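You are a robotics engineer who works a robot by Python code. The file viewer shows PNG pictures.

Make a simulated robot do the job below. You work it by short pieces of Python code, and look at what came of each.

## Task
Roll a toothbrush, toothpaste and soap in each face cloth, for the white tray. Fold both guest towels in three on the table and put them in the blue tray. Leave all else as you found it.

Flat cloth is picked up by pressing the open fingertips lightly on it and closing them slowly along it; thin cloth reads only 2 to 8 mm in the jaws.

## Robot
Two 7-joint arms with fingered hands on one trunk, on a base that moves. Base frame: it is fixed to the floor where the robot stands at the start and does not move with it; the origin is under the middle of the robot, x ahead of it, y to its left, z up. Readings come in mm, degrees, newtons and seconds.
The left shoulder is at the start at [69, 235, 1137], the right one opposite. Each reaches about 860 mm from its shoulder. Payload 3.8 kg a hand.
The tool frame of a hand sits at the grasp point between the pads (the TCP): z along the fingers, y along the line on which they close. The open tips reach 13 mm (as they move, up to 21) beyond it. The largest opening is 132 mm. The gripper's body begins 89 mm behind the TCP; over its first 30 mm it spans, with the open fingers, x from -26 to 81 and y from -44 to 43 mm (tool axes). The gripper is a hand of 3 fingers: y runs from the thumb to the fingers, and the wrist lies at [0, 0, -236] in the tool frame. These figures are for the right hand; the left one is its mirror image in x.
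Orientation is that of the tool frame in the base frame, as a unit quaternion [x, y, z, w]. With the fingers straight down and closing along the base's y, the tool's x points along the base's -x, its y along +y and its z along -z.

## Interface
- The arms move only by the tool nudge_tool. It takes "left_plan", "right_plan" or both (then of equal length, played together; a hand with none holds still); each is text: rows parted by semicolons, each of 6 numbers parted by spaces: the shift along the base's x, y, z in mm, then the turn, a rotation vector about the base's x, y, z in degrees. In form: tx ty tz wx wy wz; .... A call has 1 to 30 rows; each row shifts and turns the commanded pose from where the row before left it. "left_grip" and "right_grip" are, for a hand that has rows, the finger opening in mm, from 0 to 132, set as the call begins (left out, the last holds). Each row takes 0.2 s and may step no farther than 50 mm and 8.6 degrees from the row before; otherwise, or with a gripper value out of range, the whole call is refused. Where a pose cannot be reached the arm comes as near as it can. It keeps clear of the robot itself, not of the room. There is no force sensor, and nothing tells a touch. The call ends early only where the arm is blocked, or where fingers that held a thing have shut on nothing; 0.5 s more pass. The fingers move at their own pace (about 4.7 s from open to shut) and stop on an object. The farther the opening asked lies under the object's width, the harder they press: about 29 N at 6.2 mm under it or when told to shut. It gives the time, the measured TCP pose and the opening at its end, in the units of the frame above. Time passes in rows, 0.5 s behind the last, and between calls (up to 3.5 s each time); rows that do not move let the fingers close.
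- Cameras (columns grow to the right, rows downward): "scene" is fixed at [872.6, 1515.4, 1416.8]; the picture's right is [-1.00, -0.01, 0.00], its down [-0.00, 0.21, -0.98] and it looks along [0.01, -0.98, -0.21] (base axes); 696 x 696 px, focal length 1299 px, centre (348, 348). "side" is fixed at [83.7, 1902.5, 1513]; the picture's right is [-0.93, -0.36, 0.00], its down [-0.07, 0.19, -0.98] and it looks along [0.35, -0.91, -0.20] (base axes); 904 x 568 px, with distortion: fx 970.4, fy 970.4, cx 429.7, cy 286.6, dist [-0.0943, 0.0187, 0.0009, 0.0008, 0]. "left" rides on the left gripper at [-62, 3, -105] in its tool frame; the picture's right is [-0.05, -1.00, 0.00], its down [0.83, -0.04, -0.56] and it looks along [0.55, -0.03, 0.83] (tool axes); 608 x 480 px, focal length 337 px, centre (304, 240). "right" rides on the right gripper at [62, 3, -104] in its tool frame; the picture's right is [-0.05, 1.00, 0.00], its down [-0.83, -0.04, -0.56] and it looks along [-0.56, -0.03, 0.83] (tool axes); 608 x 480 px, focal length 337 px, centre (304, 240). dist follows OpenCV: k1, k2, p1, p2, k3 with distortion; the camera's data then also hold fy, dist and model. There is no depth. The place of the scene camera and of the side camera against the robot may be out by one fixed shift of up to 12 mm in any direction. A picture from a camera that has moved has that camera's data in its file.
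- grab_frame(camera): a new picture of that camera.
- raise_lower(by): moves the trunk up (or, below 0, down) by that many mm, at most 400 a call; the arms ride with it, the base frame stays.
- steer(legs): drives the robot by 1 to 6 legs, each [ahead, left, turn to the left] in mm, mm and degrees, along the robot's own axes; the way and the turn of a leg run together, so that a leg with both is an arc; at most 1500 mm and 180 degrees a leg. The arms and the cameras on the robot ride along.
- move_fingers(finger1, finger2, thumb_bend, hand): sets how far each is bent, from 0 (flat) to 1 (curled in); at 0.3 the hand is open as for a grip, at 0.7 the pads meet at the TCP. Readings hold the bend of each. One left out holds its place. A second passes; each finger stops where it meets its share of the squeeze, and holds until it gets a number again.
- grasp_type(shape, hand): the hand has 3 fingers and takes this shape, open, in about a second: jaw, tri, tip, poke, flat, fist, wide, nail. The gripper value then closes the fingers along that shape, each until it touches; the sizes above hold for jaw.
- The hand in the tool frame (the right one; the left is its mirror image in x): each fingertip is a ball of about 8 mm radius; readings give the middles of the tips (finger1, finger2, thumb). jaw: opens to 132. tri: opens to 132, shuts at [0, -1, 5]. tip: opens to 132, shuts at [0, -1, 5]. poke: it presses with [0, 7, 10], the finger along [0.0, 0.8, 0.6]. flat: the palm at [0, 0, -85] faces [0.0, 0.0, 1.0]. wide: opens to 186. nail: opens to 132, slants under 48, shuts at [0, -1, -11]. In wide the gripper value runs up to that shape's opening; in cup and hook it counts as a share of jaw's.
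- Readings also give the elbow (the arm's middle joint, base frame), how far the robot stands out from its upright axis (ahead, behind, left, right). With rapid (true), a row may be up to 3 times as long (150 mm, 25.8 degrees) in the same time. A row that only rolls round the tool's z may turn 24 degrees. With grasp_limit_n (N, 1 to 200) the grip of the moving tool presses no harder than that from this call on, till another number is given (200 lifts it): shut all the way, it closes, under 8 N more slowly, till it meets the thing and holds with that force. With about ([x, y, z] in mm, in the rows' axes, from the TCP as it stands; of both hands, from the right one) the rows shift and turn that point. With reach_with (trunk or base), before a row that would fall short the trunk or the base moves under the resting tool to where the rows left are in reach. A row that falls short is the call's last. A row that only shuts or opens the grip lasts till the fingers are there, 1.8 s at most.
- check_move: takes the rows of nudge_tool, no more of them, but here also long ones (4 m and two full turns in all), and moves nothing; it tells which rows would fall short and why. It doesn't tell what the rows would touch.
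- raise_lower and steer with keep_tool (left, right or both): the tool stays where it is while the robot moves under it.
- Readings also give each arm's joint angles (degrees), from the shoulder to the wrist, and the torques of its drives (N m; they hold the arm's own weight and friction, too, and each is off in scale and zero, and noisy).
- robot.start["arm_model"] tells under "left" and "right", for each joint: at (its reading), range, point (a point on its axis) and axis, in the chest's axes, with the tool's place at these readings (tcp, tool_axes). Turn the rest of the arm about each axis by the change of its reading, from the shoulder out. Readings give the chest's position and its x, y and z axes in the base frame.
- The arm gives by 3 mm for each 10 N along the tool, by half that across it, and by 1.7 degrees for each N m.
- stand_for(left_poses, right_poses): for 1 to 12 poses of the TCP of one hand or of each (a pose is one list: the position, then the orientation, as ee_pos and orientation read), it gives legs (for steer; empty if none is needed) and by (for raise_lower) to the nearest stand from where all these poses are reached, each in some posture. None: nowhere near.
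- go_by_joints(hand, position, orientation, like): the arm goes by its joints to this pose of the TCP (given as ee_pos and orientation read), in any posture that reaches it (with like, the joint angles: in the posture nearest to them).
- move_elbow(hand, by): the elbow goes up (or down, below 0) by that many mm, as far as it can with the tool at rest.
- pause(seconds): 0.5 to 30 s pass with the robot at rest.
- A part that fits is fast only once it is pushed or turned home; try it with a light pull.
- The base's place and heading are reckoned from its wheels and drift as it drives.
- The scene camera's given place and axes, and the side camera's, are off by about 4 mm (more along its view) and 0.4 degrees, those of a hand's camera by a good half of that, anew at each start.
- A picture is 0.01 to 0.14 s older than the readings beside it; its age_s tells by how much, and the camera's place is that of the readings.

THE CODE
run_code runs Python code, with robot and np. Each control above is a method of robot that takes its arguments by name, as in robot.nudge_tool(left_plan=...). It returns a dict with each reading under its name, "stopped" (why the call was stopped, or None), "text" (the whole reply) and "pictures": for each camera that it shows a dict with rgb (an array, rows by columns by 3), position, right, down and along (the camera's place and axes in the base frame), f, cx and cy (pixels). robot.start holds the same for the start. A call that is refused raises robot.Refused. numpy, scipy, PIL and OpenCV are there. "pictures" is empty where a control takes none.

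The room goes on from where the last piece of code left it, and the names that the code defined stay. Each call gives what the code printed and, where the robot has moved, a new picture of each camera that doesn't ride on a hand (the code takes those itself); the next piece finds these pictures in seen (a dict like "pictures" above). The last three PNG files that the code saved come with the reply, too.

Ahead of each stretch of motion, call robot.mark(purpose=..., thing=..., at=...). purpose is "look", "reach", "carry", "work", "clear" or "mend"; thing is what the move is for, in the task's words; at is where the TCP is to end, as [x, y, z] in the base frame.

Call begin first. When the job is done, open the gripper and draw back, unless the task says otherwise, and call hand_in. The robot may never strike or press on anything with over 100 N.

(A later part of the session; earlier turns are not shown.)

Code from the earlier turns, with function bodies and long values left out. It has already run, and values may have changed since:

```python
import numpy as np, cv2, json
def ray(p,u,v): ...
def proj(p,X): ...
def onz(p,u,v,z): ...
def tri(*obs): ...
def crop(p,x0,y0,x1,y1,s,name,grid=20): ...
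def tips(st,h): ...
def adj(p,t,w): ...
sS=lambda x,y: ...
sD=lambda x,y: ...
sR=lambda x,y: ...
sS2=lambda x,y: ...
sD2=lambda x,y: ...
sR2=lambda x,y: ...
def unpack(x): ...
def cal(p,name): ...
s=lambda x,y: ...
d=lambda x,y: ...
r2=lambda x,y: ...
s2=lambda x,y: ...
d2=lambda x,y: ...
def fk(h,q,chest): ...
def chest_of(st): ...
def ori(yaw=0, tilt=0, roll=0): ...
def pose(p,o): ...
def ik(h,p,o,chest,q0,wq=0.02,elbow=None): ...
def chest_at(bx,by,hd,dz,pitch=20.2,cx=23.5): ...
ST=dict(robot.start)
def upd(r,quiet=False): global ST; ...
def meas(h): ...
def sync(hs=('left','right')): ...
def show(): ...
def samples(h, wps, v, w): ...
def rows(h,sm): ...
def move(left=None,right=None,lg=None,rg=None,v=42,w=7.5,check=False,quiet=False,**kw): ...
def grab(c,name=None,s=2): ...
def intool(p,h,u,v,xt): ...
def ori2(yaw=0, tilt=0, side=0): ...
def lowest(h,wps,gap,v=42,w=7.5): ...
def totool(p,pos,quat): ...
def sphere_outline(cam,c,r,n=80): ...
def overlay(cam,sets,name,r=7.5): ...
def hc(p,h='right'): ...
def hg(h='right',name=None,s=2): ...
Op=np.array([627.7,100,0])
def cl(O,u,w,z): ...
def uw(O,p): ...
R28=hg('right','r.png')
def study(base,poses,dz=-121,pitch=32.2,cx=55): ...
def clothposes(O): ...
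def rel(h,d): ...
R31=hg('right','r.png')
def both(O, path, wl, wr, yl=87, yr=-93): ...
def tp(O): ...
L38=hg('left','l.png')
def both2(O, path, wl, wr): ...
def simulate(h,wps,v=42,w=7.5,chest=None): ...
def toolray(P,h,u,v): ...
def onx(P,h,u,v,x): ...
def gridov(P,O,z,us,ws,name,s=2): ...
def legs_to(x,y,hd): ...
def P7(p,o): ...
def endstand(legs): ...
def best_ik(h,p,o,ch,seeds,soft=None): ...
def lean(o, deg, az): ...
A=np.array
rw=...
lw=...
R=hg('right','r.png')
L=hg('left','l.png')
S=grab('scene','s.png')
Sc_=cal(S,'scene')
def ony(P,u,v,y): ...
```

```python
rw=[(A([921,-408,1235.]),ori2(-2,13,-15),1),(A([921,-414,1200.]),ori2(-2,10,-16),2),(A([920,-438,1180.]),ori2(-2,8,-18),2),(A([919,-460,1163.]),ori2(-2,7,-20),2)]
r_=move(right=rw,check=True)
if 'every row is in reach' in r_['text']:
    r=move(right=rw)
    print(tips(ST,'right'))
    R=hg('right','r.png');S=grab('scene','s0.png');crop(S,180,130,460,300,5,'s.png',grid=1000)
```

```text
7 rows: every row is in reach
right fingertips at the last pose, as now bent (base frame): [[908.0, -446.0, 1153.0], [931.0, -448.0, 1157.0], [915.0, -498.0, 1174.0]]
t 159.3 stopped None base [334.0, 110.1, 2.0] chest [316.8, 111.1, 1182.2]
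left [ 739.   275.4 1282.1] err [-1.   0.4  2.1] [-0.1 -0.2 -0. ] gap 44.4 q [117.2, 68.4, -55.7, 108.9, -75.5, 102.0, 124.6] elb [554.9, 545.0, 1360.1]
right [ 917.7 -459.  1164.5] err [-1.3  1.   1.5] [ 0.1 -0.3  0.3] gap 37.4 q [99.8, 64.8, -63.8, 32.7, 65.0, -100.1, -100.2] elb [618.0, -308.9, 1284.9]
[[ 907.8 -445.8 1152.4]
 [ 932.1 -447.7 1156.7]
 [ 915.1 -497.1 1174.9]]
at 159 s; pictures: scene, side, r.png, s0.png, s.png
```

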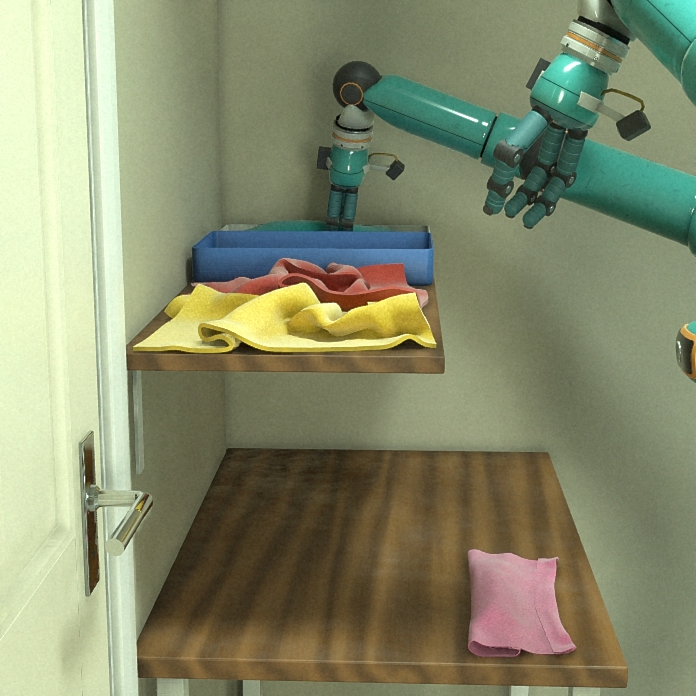

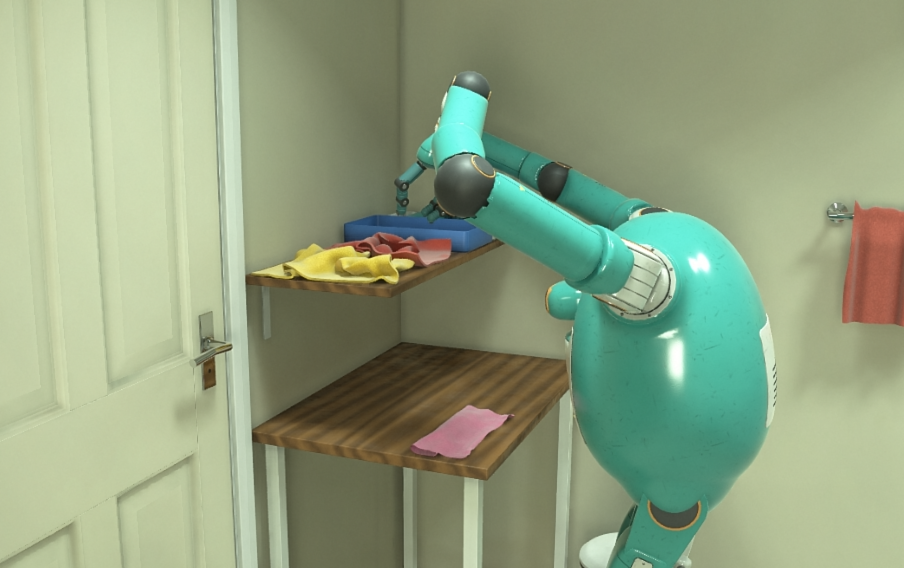

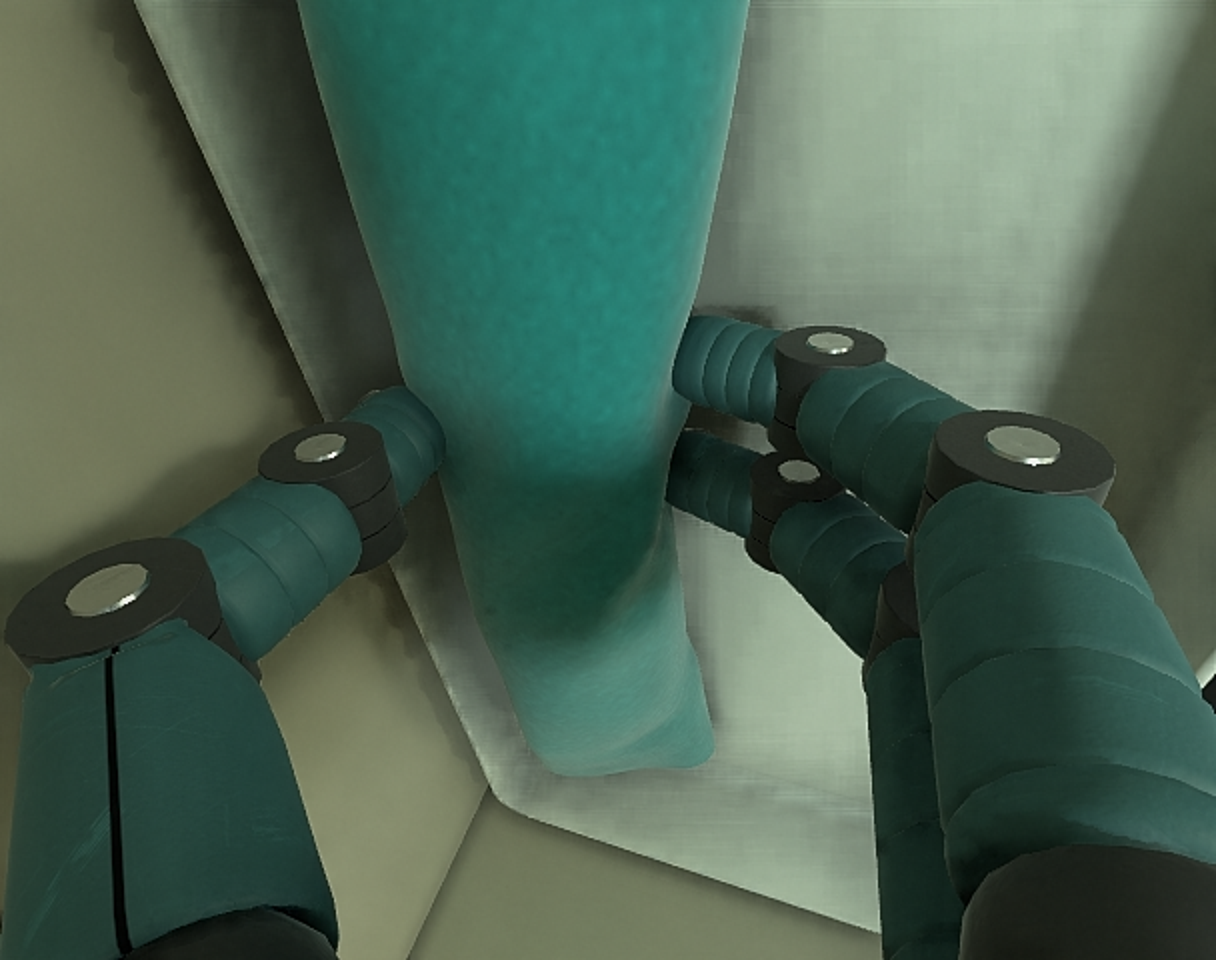

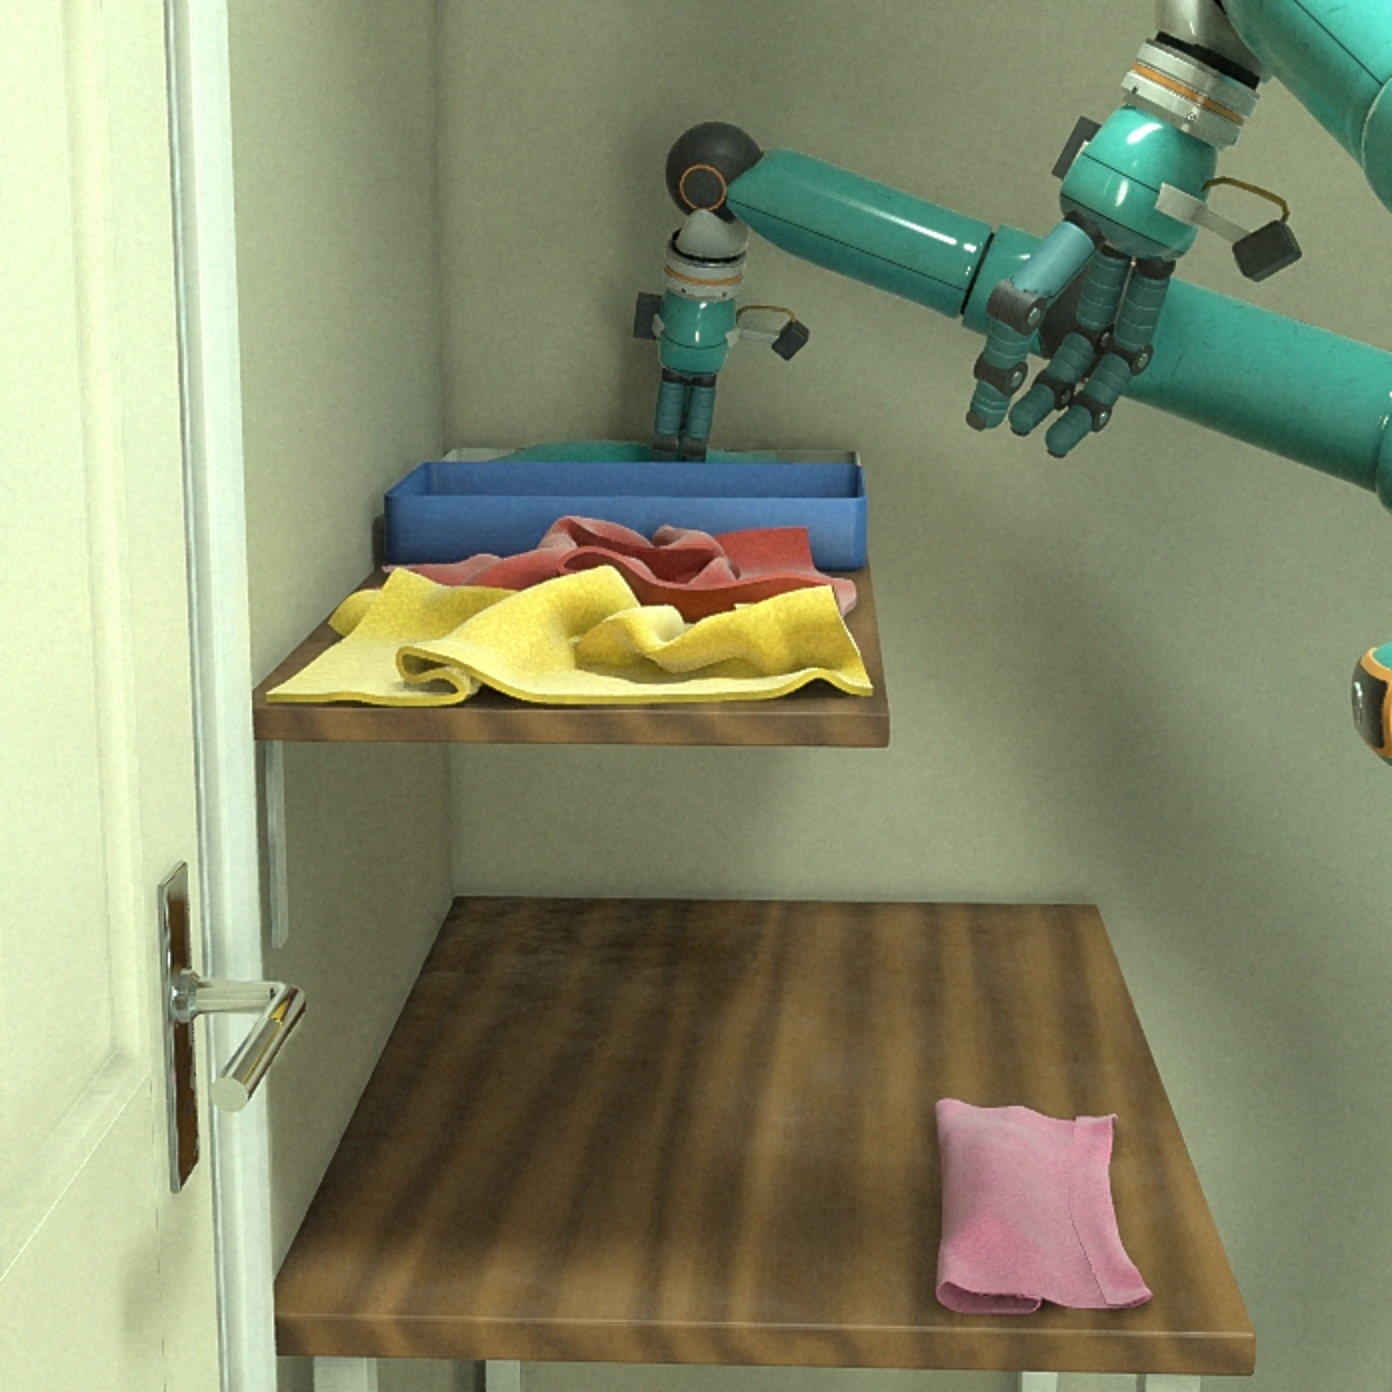

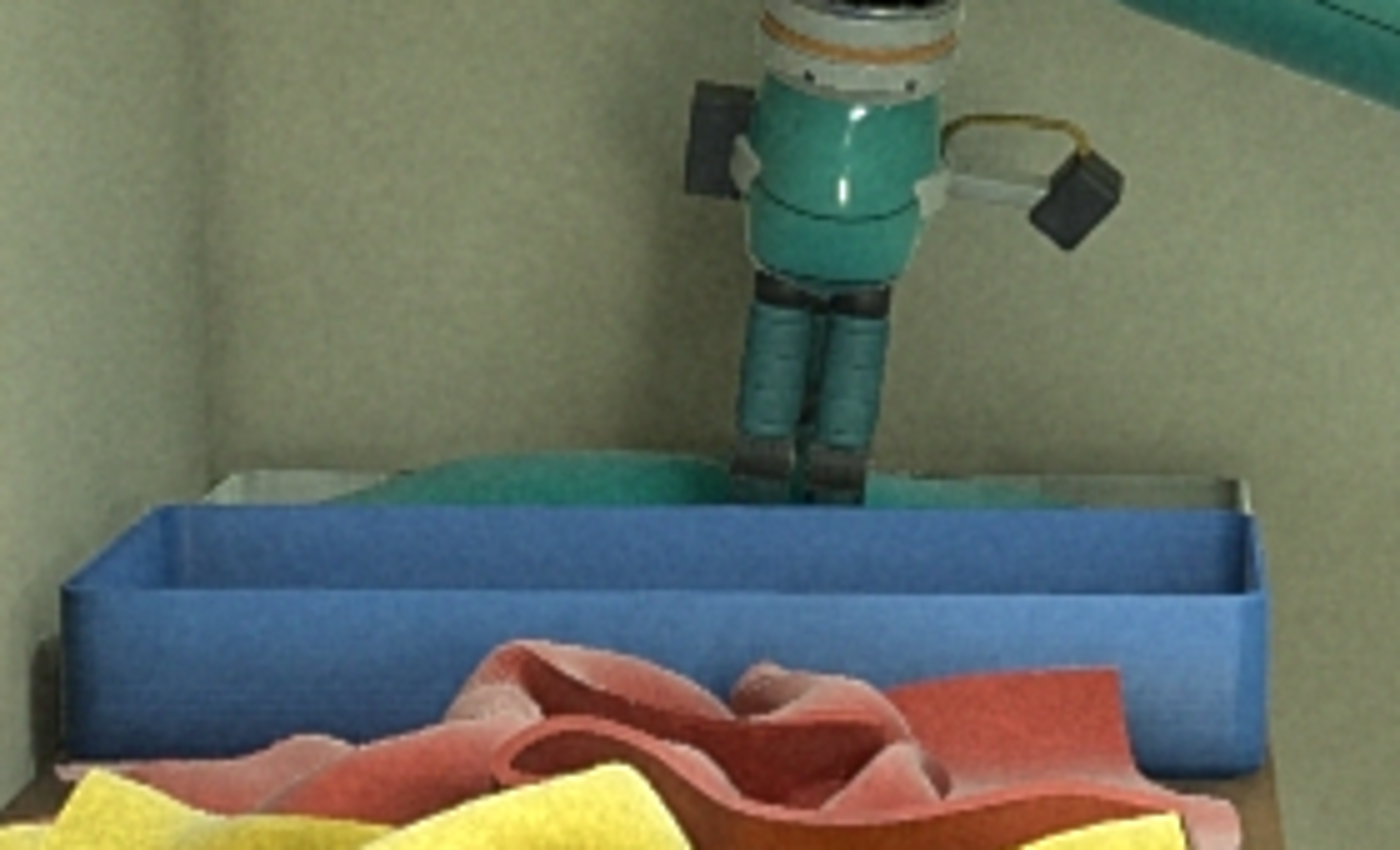

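```python
for z in (1168,1171,1175):
    print(z,[np.round(onz(R,a/2,b/2,z),0).tolist() for a,b in [(135,2),(322,415),(400,585),(488,780),(525,815),(875,932),(1208,680)]])
print(np.round(onz(R,760/2,765/2,1134)),np.round(onz(R,870/2,805/2,1134)))
print([np.round(onz(R,a/2,b/2,z),0).tolist() for a,b,z in [(748,2,1143),(712,755,1143),(555,772,1150),(300,2,1160)]])
```

```text
1168 [[847.0, -523.0, 1168.0], [918.0, -525.0, 1168.0], [973.0, -526.0, 1168.0], [1082.0, -529.0, 1168.0], [1104.0, -519.0, 1168.0], [1109.0, -393.0, 1168.0], [953.0, -361.0, 1168.0]]
1171 [[847.0, -519.0, 1171.0], [916.0, -521.0, 1171.0], [968.0, -523.0, 1171.0], [1074.0, -526.0, 1171.0], [1096.0, -516.0, 1171.0], [1100.0, -394.0, 1171.0], [949.0, -363.0, 1171.0]]
1175 [[847.0, -515.0, 1175.0], [913.0, -517.0, 1175.0], [963.0, -518.0, 1175.0], [1063.0, -521.0, 1175.0], [1084.0, -512.0, 1175.0], [1088.0, -395.0, 1175.0], [944.0, -366.0, 1175.0]]
[1086. -436. 1134.] [1094. -398. 1134.]
[[858.0, -441.0, 1143.0], [1070.0, -452.0, 1143.0], [1102.0, -514.0, 1150.0], [850.0, -501.0, 1160.0]]
at 159 s; pictures: none, as the robot has not moved
```

```python
o=ori2(-2,7,-20)
r=move(right=[(A([919,-465,1156.]),o,2)],quiet=True)
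print(r['stopped'],meas('right')[0],tips(ST,'right'))
robot.mark(purpose="clear",thing="rolled face cloth",at=[865,-415,1240])
if not r['stopped']:
    r=move(right=[(A([919,-465,1157.]),o,1),(A([919,-465,1165.]),o,3),(A([916,-457,1195.]),ori2(-2,8,-19),1),(A([865,-415,1240.]),ori2(-6,12,-10),2)],rg=64)
    R=hg('right','r.png'); Rtr1=R
```

```text
None [ 917.7 -464.7 1157.6] [[ 907.8 -451.4 1145.5]
 [ 932.1 -453.4 1149.8]
 [ 915.1 -502.9 1167.9]]
t 162.9 stopped None base [334.0, 110.1, 2.0] chest [319.0, 111.0, 1181.3]
left [ 739.9  275.8 1281.9] err [-0.1  0.8  1.9] [-0.1 -0.2 -0. ] gap 44.4 q [117.6, 68.6, -55.5, 108.8, -75.3, 102.2, 124.6] elb [555.9, 544.8, 1359.0]
right [ 864.4 -414.6 1241.3] err [-0.6  0.4  1.3] [ 0.1 -0.3 -0.1] gap 64.1 q [104.0, 77.7, -59.0, 54.3, 76.5, -111.3, -85.0] elb [565.0, -355.1, 1310.9]
at 163 s; pictures: scene, side, r.png
```

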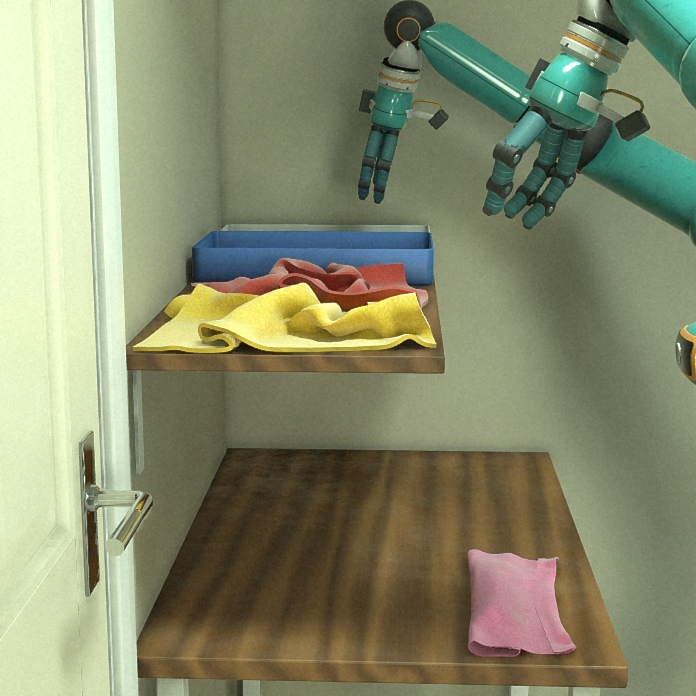

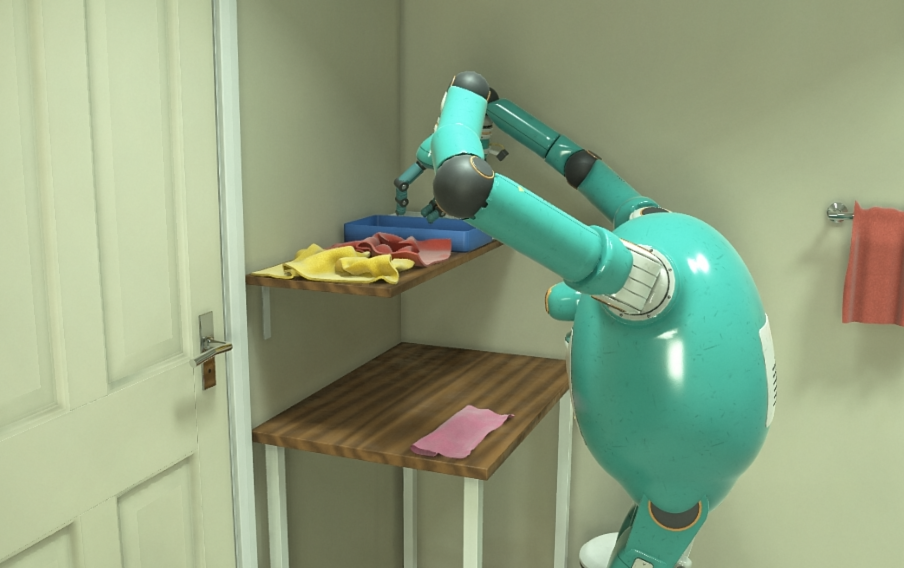

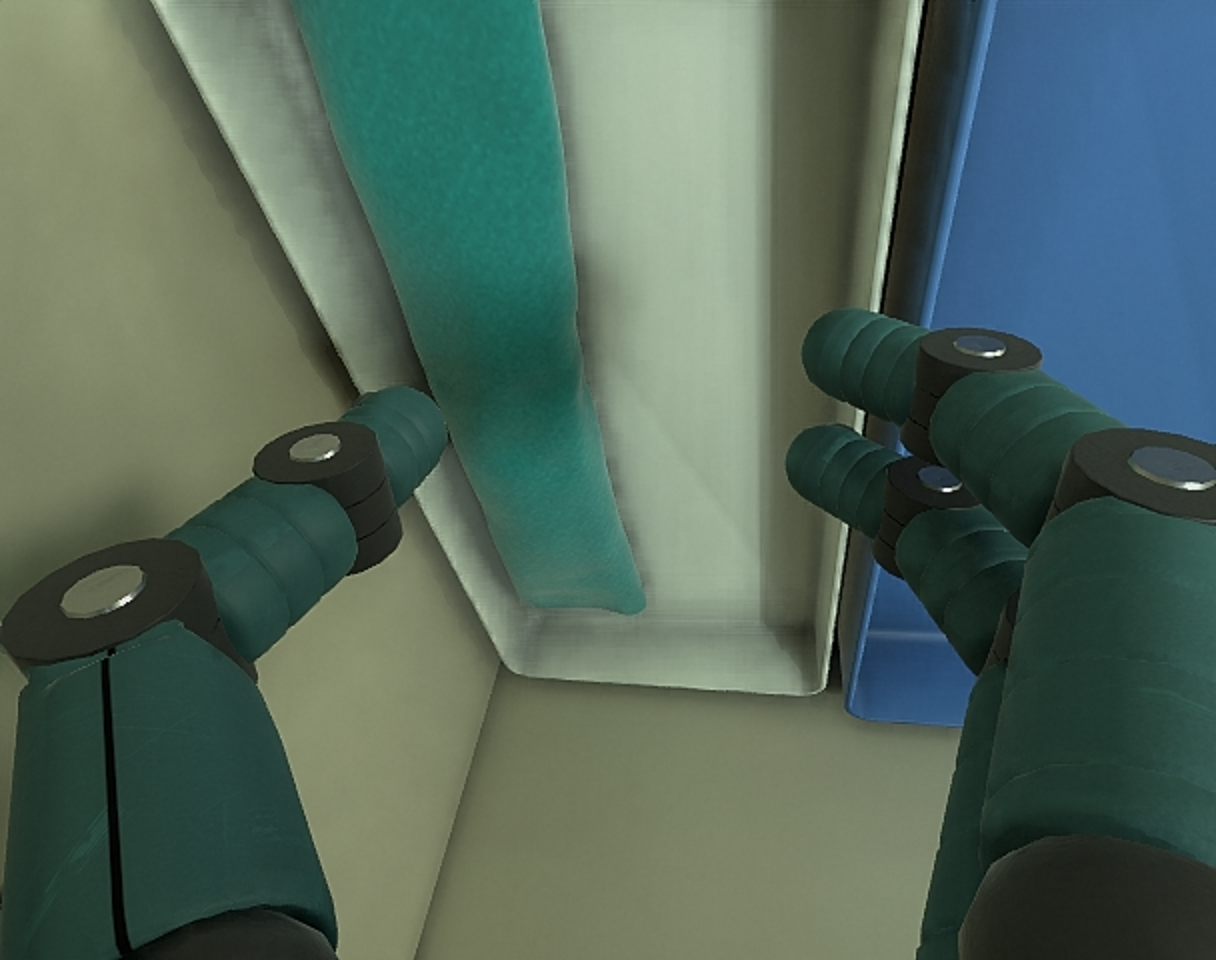

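```python
print([np.round(onz(R,a/2,b/2,z),0).tolist() for a,b,z in [(540,2,1142),(578,320,1142),(645,600,1140),(530,605,1142),(298,2,1150),(440,400,1150)]])
print([np.round(onz(R,a/2,b/2,z),0).tolist() for a,b,z in [(915,2,1171),(873,300,1171),(822,685,1171),(800,694,1171),(520,675,1171),(985,2,1181),(846,708,1181)]])
gp=cl(Op,101,21,848)
rw1=[(A([790,-290,1245.]),ori2(-8,14,-3),4),(A([740,-130,1235.]),ori2(-14,12,0),4)]
rw2=[(A([700,-40,1130.]),lean(ori2(-38,0,0),8,200),4),(A([705,60,960.]),lean(ori2(-72,0,0),0,200),5),(gp,ori2(-93,5,0),4)]
simulate('right',rw1+rw2)
```

```text
[[815.0, -440.0, 1142.0], [902.0, -451.0, 1142.0], [1067.0, -454.0, 1140.0], [1071.0, -516.0, 1142.0], [804.0, -496.0, 1150.0], [926.0, -508.0, 1150.0]]
[[822.0, -360.0, 1171.0], [885.0, -363.0, 1171.0], [1087.0, -370.0, 1171.0], [1097.0, -380.0, 1171.0], [1093.0, -521.0, 1171.0], [822.0, -351.0, 1181.0], [1088.0, -360.0, 1181.0]]
   right [ 846. -384. 1241.] err 0.0 [ 102.   81.  -57.   65.   82. -113.  -76.] elb [ 550. -369. 1306.] wr [ 800. -344. 1469.]
   right [ 828. -352. 1242.] err 0.0 [ 100.   84.  -55.   75.   87. -114.  -68.] elb [ 537. -379. 1305.] wr [ 778. -320. 1471.]
   right [ 809. -321. 1244.] err 0.0 [ 100.   86.  -53.   83.   92. -114.  -60.] elb [ 527. -386. 1305.] wr [ 757. -295. 1472.]
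   right [ 790. -290. 1245.] err 0.0 [ 100.   88.  -51.   90.   97. -114.  -52.] elb [ 519. -390. 1306.] wr [ 735. -270. 1474.]
   right [ 778. -250. 1242.] err 0.0 [ 101.   86.  -51.   96.  100. -114.  -43.] elb [ 527. -384. 1308.] wr [ 725. -232. 1472.]
   right [ 765. -210. 1240.] err 0.0 [ 102.   83.  -51.  100.  103. -115.  -33.] elb [ 538. -376. 1310.] wr [ 714. -194. 1470.]
   right [ 752. -170. 1238.] err 0.0 [ 104.   80.  -51.  104.  106. -115.  -23.] elb [ 553. -364. 1315.] wr [ 703. -156. 1468.]
   right [ 740. -130. 1235.] err 0.0 [ 106.   76.  -51.  107.  108. -114.  -14.] elb [ 569. -348. 1320.] wr [ 692. -118. 1466.]
   right [ 730. -108. 1209.] err 0.0 [ 105.   75.  -52.  111.  110. -110.   -3.] elb [ 574. -346. 1314.] wr [ 687. -101. 1441.]
   right [ 720.  -85. 1182.] err 0.0 [ 103.   74.  -54.  115.  110. -106.    7.] elb [ 581. -343. 1307.] wr [ 682.  -84. 1415.]
   right [ 710.  -62. 1156.] err 0.0 [ 102.   72.  -55.  119.  110. -102.   18.] elb [ 589. -339. 1300.] wr [ 676.  -67. 1390.]
   right [ 700.  -40. 1130.] err 0.0 [100.  70. -57. 123. 109. -98.  28.] elb [ 598. -333. 1292.] wr [ 669.  -51. 1364.]
   right [ 701.  -20. 1096.] err 0.0 [ 99.  66. -60. 123. 105. -95.  38.] elb [ 617. -316. 1280.] wr [ 676.  -28. 1331.]
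   right [ 702.    0. 1062.] err 0.0 [ 97.  61. -64. 123. 102. -93.  47.] elb [ 634. -298. 1265.] wr [ 683.   -5. 1297.]
   right [ 703.   20. 1028.] err 0.0 [ 95.  56. -67. 121.  98. -91.  56.] elb [ 650. -278. 1248.] wr [ 690.   18. 1264.]
   right [704.  40. 994.] err 0.0 [ 93.  51. -71. 119.  95. -89.  64.] elb [ 663. -258. 1229.] wr [ 697.   39. 1230.]
   right [705.  60. 960.] err 0.0 [ 91.  47. -73. 115.  92. -88.  71.] elb [ 673. -237. 1208.] wr [ 705.   60. 1196.]
   right [711.  74. 932.] err 0.0 [ 90.  42. -76. 112.  88. -87.  77.] elb [ 680. -217. 1193.] wr [ 711.   79. 1168.]
   right [717.  88. 904.] err 0.0 [ 89.  38. -78. 107.  85. -86.  82.] elb [ 685. -197. 1176.] wr [ 717.   98. 1140.]
   right [723. 102. 876.] err 0.0 [ 87.  33. -80. 102.  83. -85.  86.] elb [ 687. -176. 1160.] wr [ 724.  117. 1111.]
   right [730. 116. 848.] err 0.0 [ 86.  29. -82.  96.  81. -84.  90.] elb [ 688. -154. 1143.] wr [ 731.  136. 1083.]
at 163 s; pictures: none, as the robot has not moved
```

```python
robot.mark(purpose="reach",thing="rolled face cloth",at=[float(v) for v in cl(Op,101,21,815)])
rw1=[(A([790,-290,1245.]),ori2(-6,14,-3),4),(A([740,-90,1240.]),ori2(-10,13,0),5)]
r=move(right=rw1,rg=70)
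R=hg('right','r.png'); Rsh1=R
```

```text
t 165.2 stopped None base [334.0, 110.1, 2.0] chest [317.7, 110.4, 1182.1]
left [ 739.3  275.  1282.1] err [-0.7  0.   2.1] [-0.1 -0.2 -0.1] gap 44.4 q [117.3, 68.5, -55.6, 108.8, -75.4, 102.1, 124.5] elb [554.9, 545.1, 1358.7]
right [ 738.7  -90.1 1241.3] err [-1.3 -0.1  1.3] [-0.  -0.   0.1] gap 69.0 q [119.2, 74.5, -67.3, 106.9, 112.3, -105.7, -15.6] elb [562.1, -328.8, 1360.0]
at 165 s; pictures: scene, side, r.png
```

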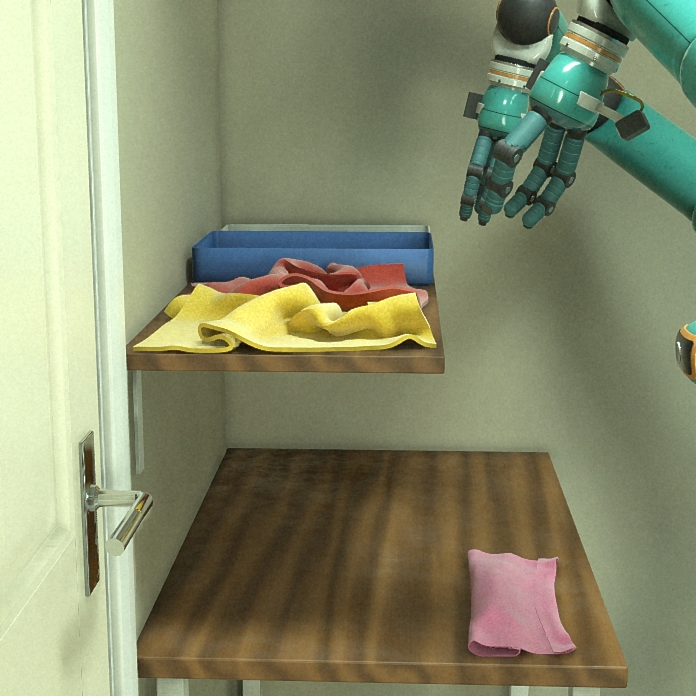

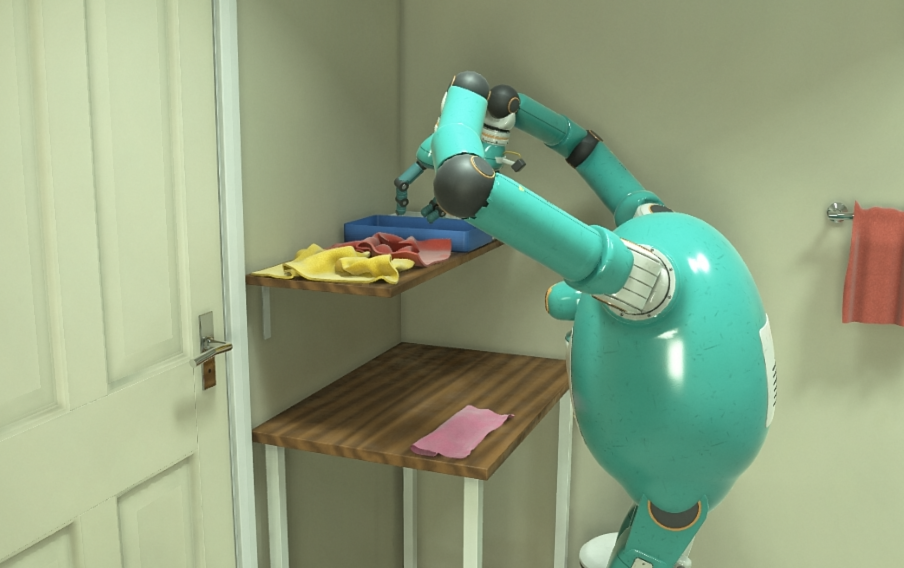

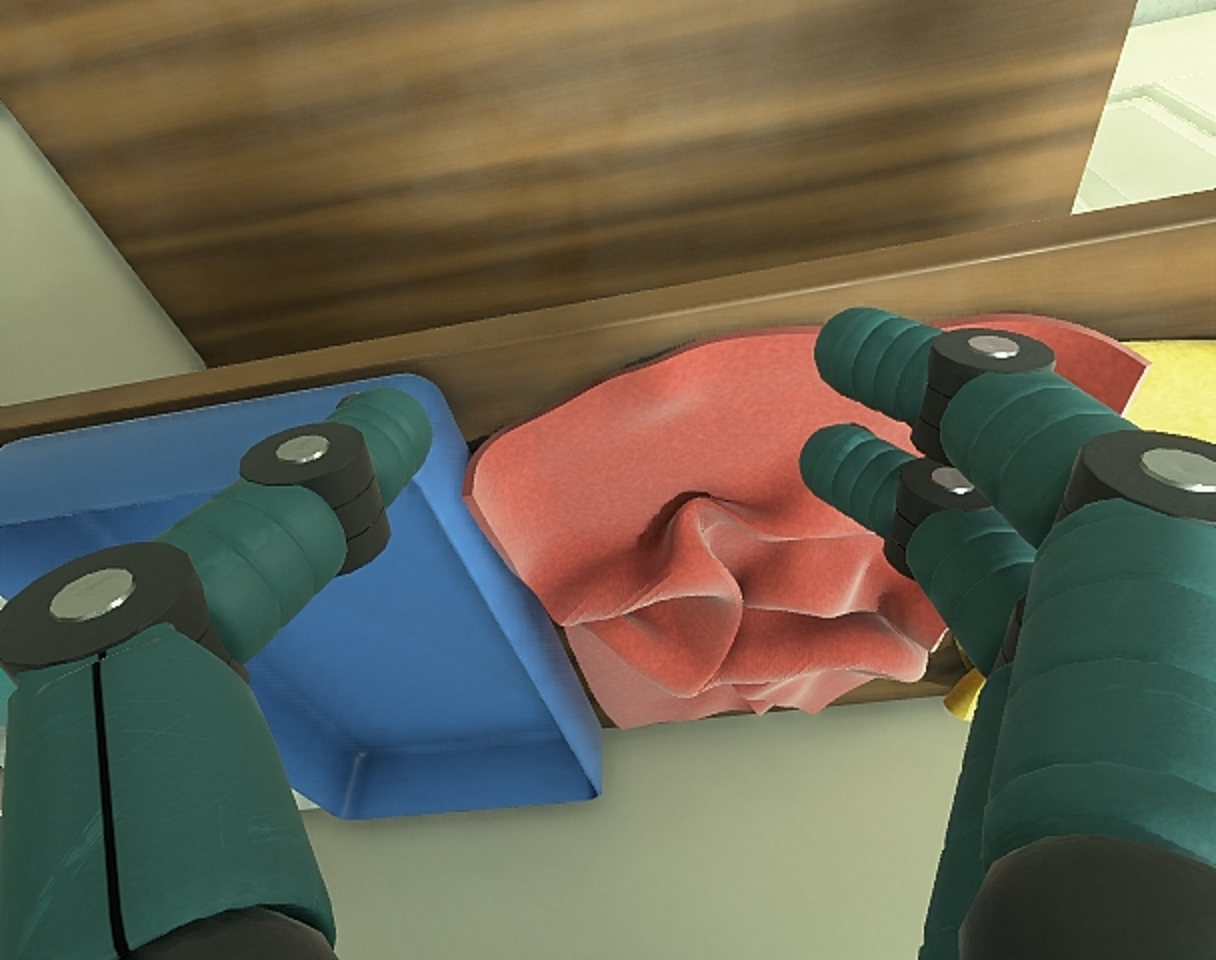

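```python
rw2=[(A([700,-20,1130.]),lean(ori2(-38,0,0),7,200),4),(A([708,70,960.]),lean(ori2(-72,0,0),0,200),5),(cl(Op,101,21,846),ori2(-93,6,0),4)]
simulate('right',rw2)
r=move(right=rw2)
R=hg('right','r0.png'); gridov(R,Op,812,list(range(55,150,10)),list(range(-99,120,20)),'g1.png')
```

```text
right [ 730.  -72. 1212.] err 0.0 [ 118.   74.  -69.  111.  113. -102.   -5.] elb [ 569. -327. 1354.] wr [ 685.  -67. 1444.]
   right [ 720.  -55. 1185.] err 0.0 [116.  73. -70. 114. 114. -98.   6.] elb [ 575. -324. 1349.] wr [ 681.  -54. 1418.]
   right [ 710.  -38. 1158.] err 0.0 [115.  71. -72. 118. 113. -94.  16.] elb [ 582. -321. 1343.] wr [ 678.  -41. 1391.]
   right [ 700.  -20. 1130.] err 0.0 [113.  70. -73. 121. 113. -89.  27.] elb [ 591. -316. 1336.] wr [ 673.  -30. 1364.]
   right [ 702.   -2. 1096.] err 0.0 [111.  66. -76. 121. 109. -86.  37.] elb [ 609. -299. 1327.] wr [ 679.   -9. 1331.]
   right [ 703.   16. 1062.] err 0.0 [109.  61. -79. 121. 106. -83.  46.] elb [ 627. -281. 1315.] wr [ 686.   12. 1297.]
   right [ 705.   34. 1028.] err 0.0 [107.  56. -82. 119. 103. -81.  55.] elb [ 644. -261. 1300.] wr [ 693.   32. 1264.]
   right [706.  52. 994.] err 0.0 [105.  51. -85. 117. 100. -78.  63.] elb [ 659. -240. 1283.] wr [ 701.   51. 1230.]
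   right [708.  70. 960.] err 0.0 [103.  46. -87. 113.  98. -76.  70.] elb [ 671. -219. 1264.] wr [ 708.   70. 1196.]
   right [713.  81. 932.] err 0.0 [101.  42. -90. 110.  95. -75.  76.] elb [ 680. -198. 1249.] wr [ 713.   88. 1167.]
   right [719.  93. 903.] err 0.0 [100.  37. -92. 106.  93. -75.  82.] elb [ 686. -177. 1232.] wr [ 718.  105. 1139.]
   right [724. 104. 874.] err 0.0 [ 98.  33. -94. 101.  91. -74.  87.] elb [ 690. -156. 1214.] wr [ 724.  123. 1110.]
   right [730. 116. 846.] err 0.0 [ 96.  28. -95.  95.  90. -74.  91.] elb [ 692. -134. 1194.] wr [ 731.  140. 1081.]
t 168.3 stopped None base [334.0, 110.1, 2.0] chest [318.3, 111.3, 1181.5]
left [ 739.2  275.7 1282.4] err [-0.8  0.7  2.4] [-0.1 -0.2 -0.1] gap 44.4 q [117.6, 68.5, -55.5, 108.9, -75.3, 102.3, 124.6] elb [556.0, 545.0, 1359.1]
right [728.6 116.3 847.4] err [-1.1  0.6  1.4] [-0.5  0.2 -0.1] gap 69.0 q [96.8, 27.8, -95.5, 94.8, 90.4, -73.9, 91.2] elb [693.1, -131.1, 1197.1]
at 168 s; pictures: scene, side, r0.png, g1.png
```

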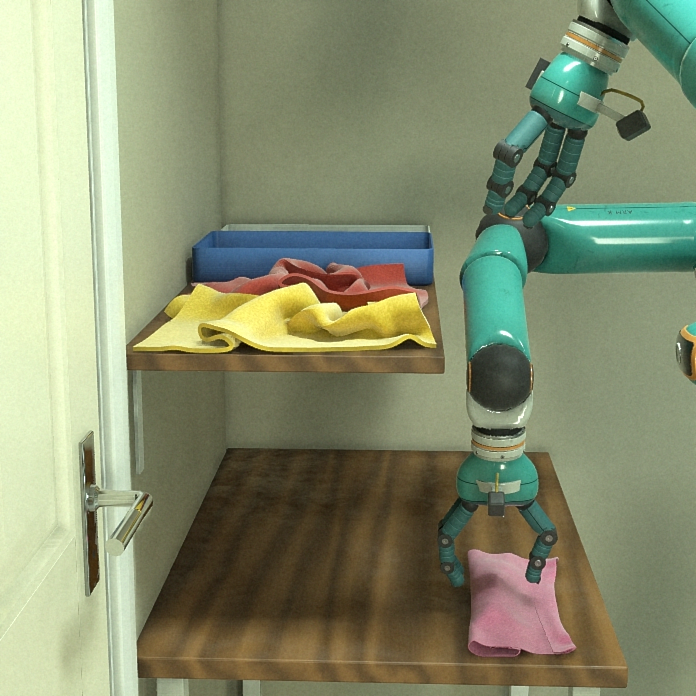

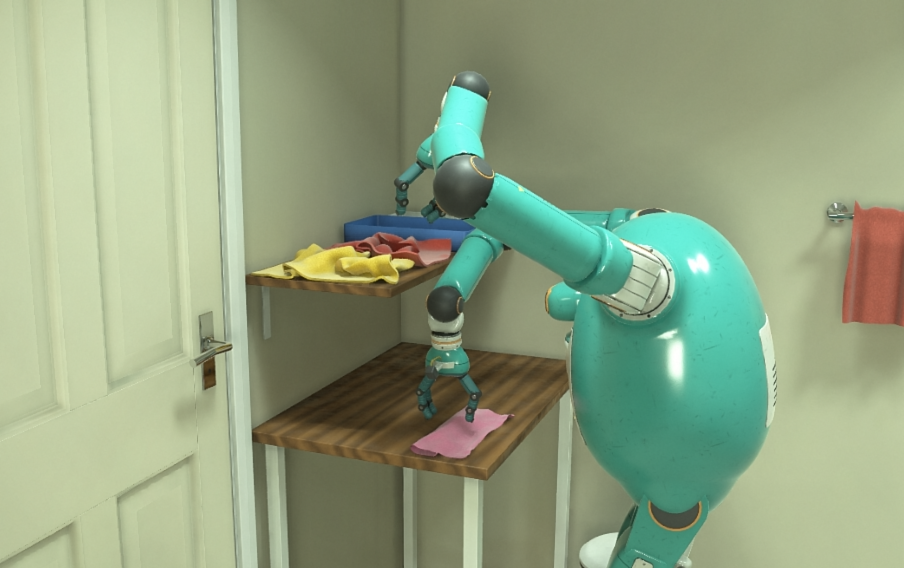

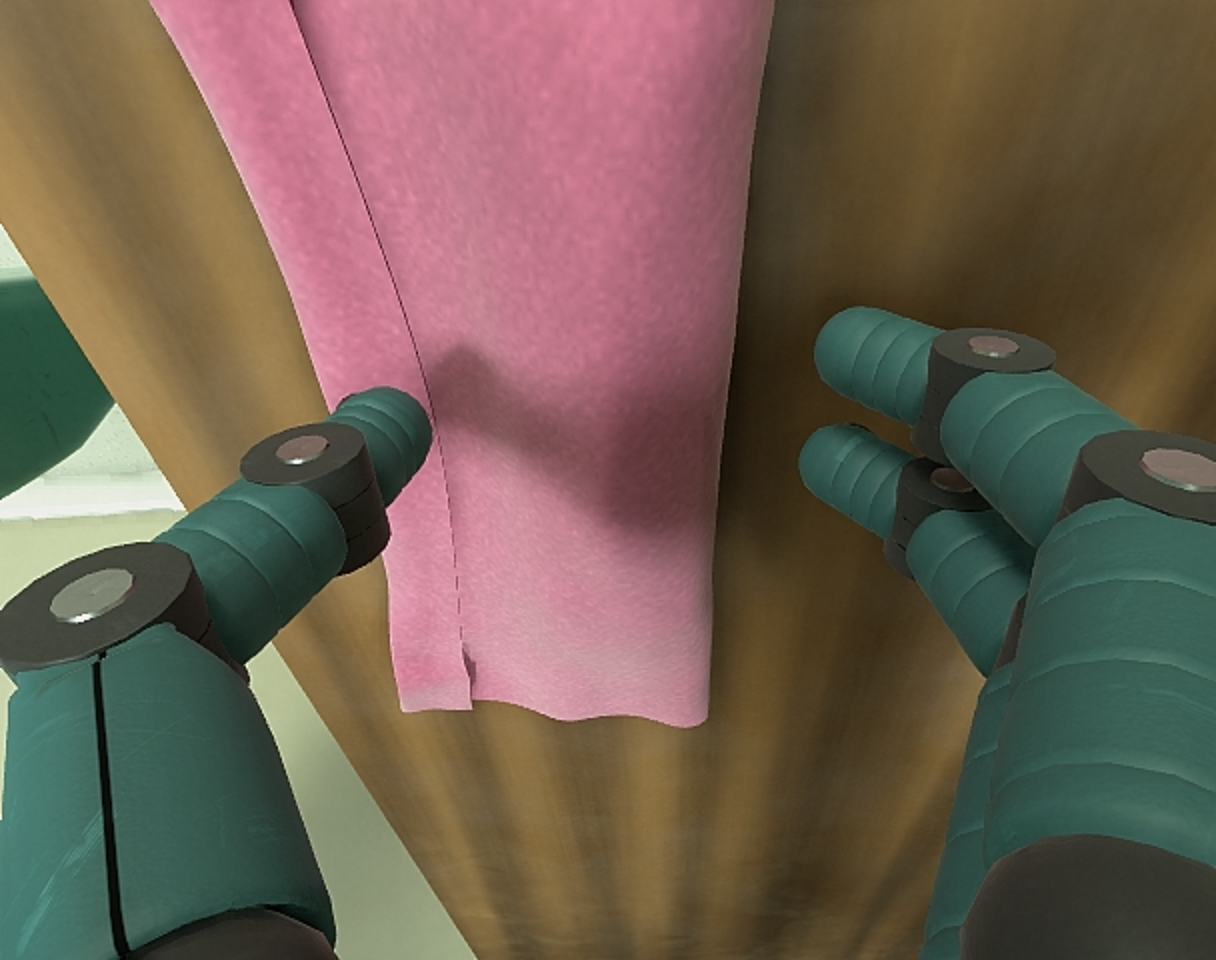

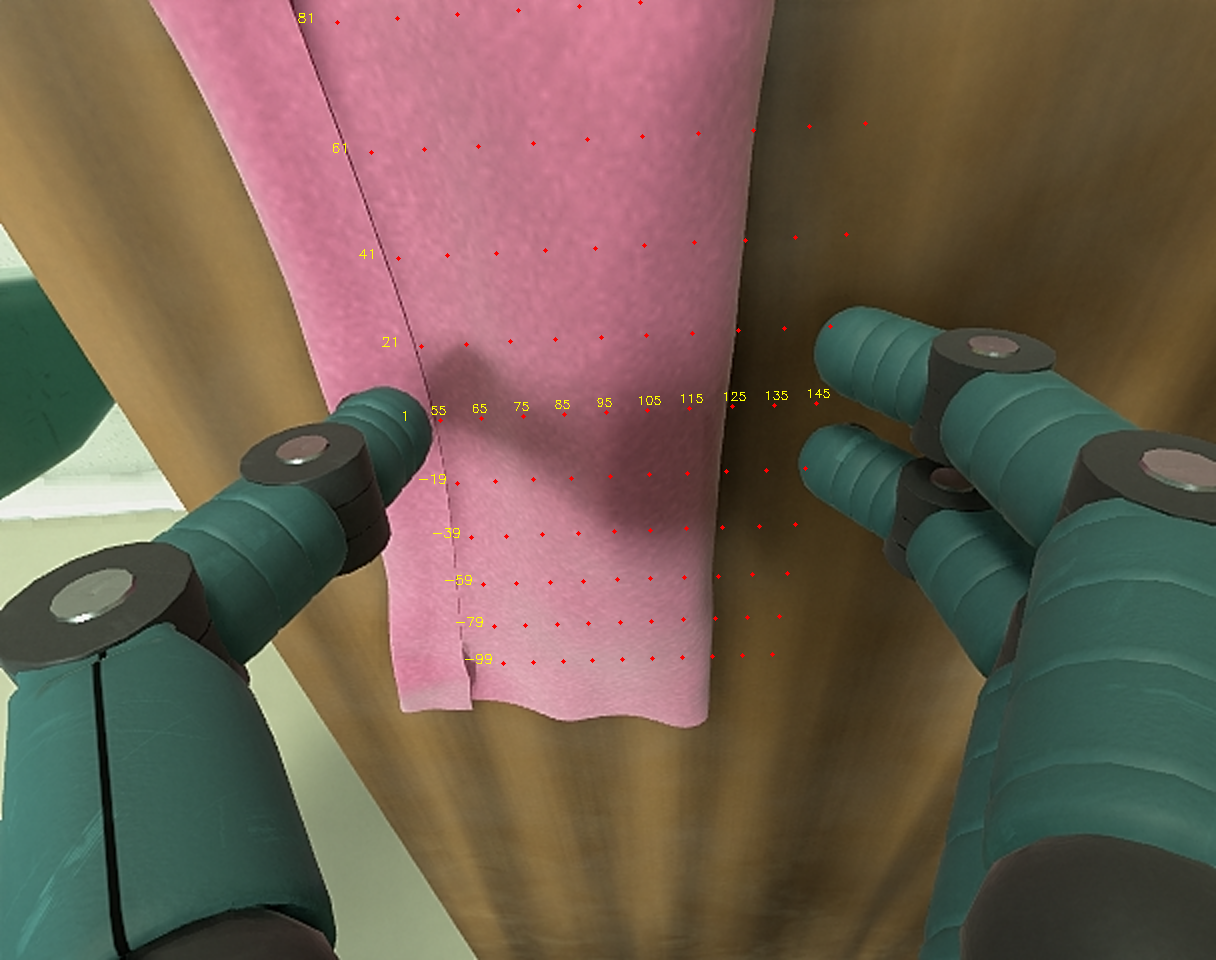

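```python
print(np.round(uw(Op,onz(R,403/2,711/2,803)),1),np.round(uw(Op,onz(R,471/2,709/2,803)),1))
print(np.round(uw(Op,onz(L38,585/2,695/2,803)),1),np.round(uw(Op,onz(L38,657/2,682/2,803)),1))
gridov(R28,Op,816,list(range(55,150,10)),list(range(-99,120,20)),'g1.png')
gridov(R31,Op,816,list(range(55,150,10)),list(range(-99,120,20)),'g2.png')
```

```text
[   7.9 -141.   803. ] [  34.6 -141.1  803. ]
[  10.1 -131.4  803. ] [  36.4 -134.6  803. ]
at 168 s; pictures: g1.png, g2.png
```

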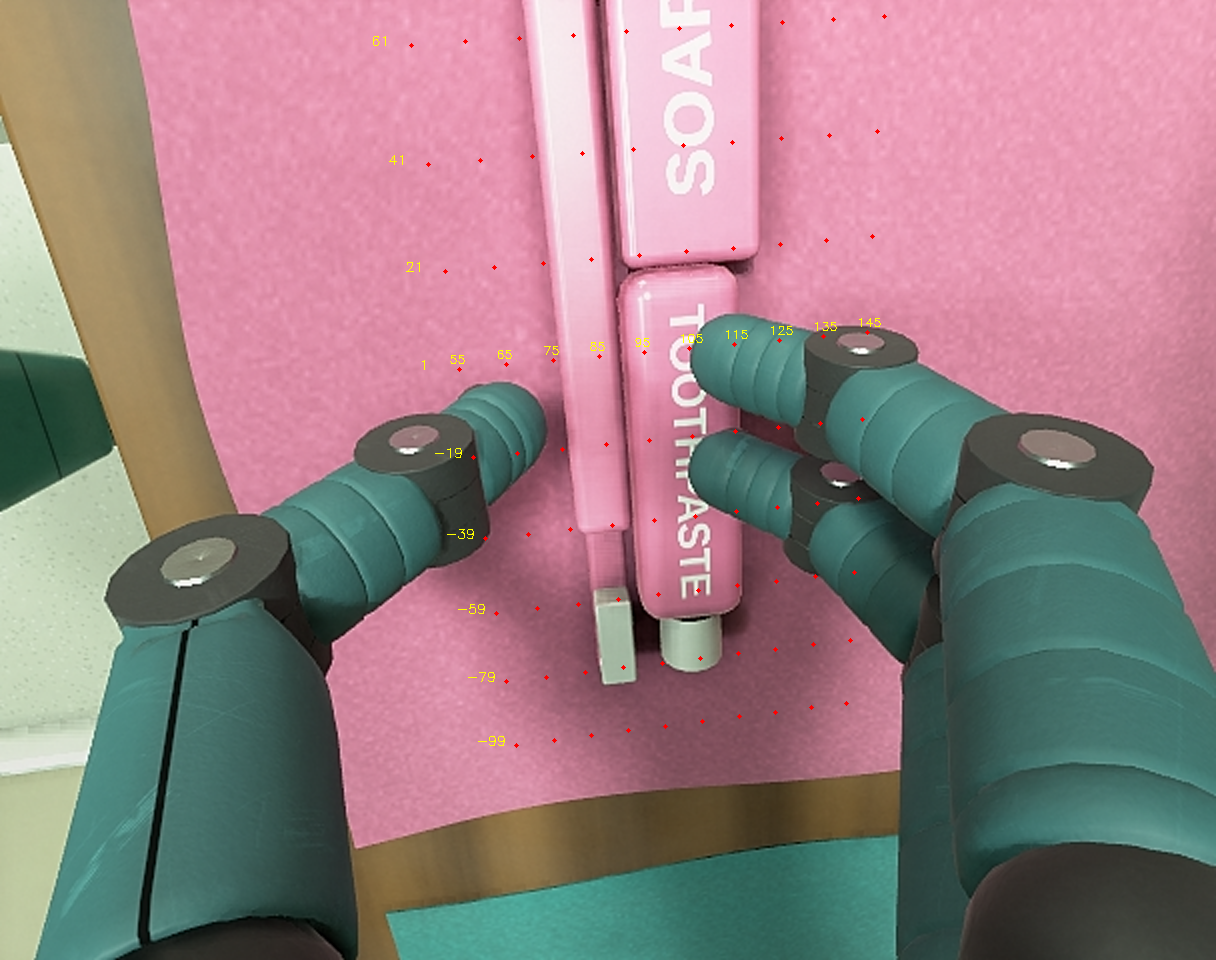

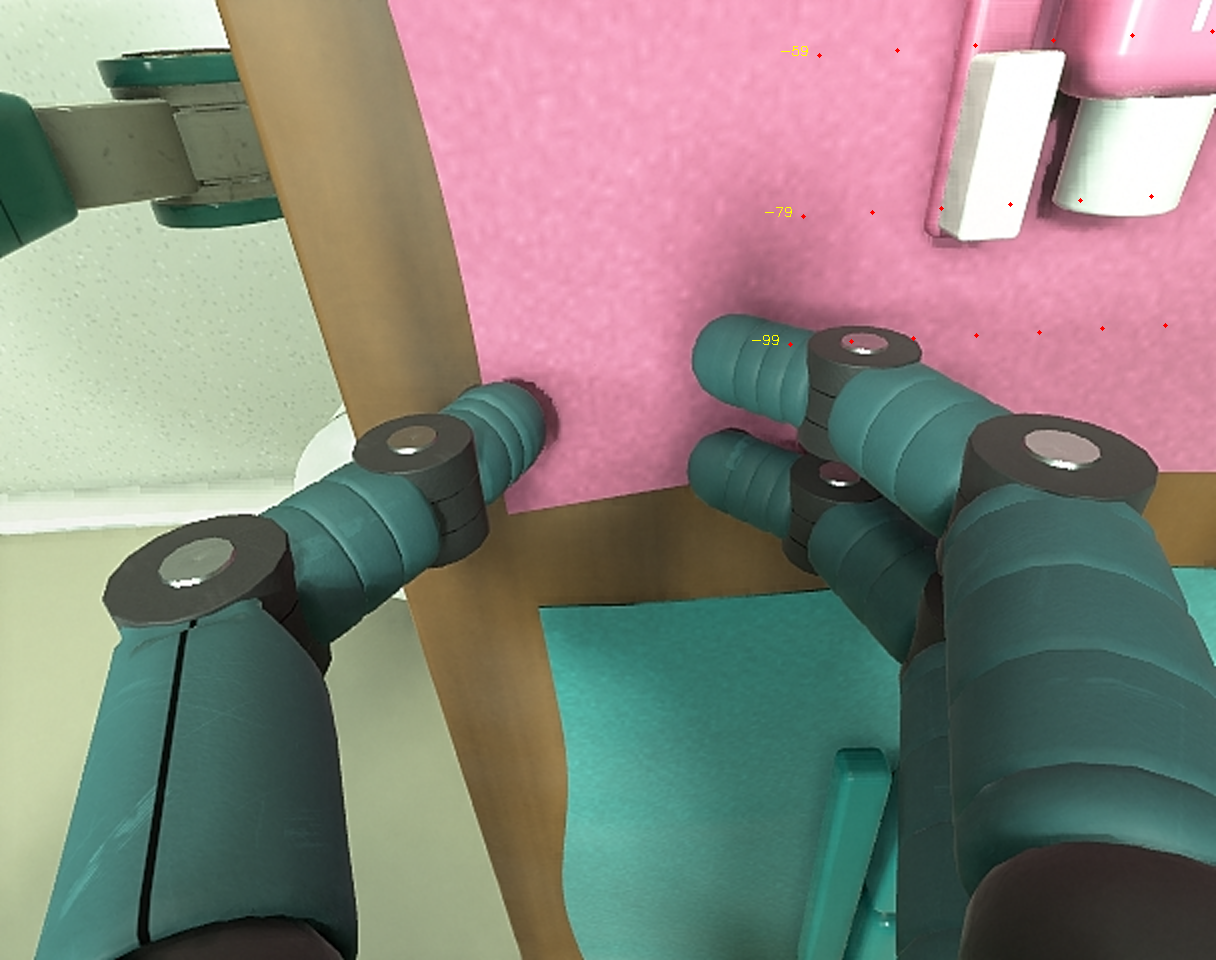

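```python
o=ori2(-93,6,1)
r=move(right=[(cl(Op,102,18,823),o,1),(cl(Op,102,18,814.5),o,2)],rg=64,quiet=True)
print(r['stopped'],meas('right')[0],tips(ST,'right'))
if not r['stopped']:
    r=move(right=[(cl(Op,102,18,814),o,5)],rg=0,grasp_limit_n=12)
    print(ST['right_fingertips'],ST['right_bend'])
    R=hg('right','r0.png')
```

```text
None [728.4 113.  815.8] [[768.3 122.7 810.3]
 [766.8  98.5 811.7]
 [686.7 114.6 811.1]]
t 172.1 stopped None base [334.0, 110.1, 2.0] chest [318.0, 111.2, 1181.5]
left [ 739.1  275.6 1282.2] err [-0.9  0.6  2.2] [-0.1 -0.2 -0. ] gap 44.4 q [117.5, 68.5, -55.5, 108.8, -75.4, 102.2, 124.6] elb [556.0, 545.0, 1359.1]
right [728.9 113.1 816.3] err [-1.6  0.5  2.3] [-0.4  0.3 -0.2] gap 38.1 q [94.0, 26.5, -97.5, 93.5, 86.5, -71.6, 92.0] elb [691.9, -128.9, 1177.0]
[[12.0, 24.6, 4.8], [-12.5, 21.1, 5.6], [0.6, -32.5, 4.8]] [0.6, 0.62, 0.56]
at 173 s; pictures: scene, side, r0.png
```

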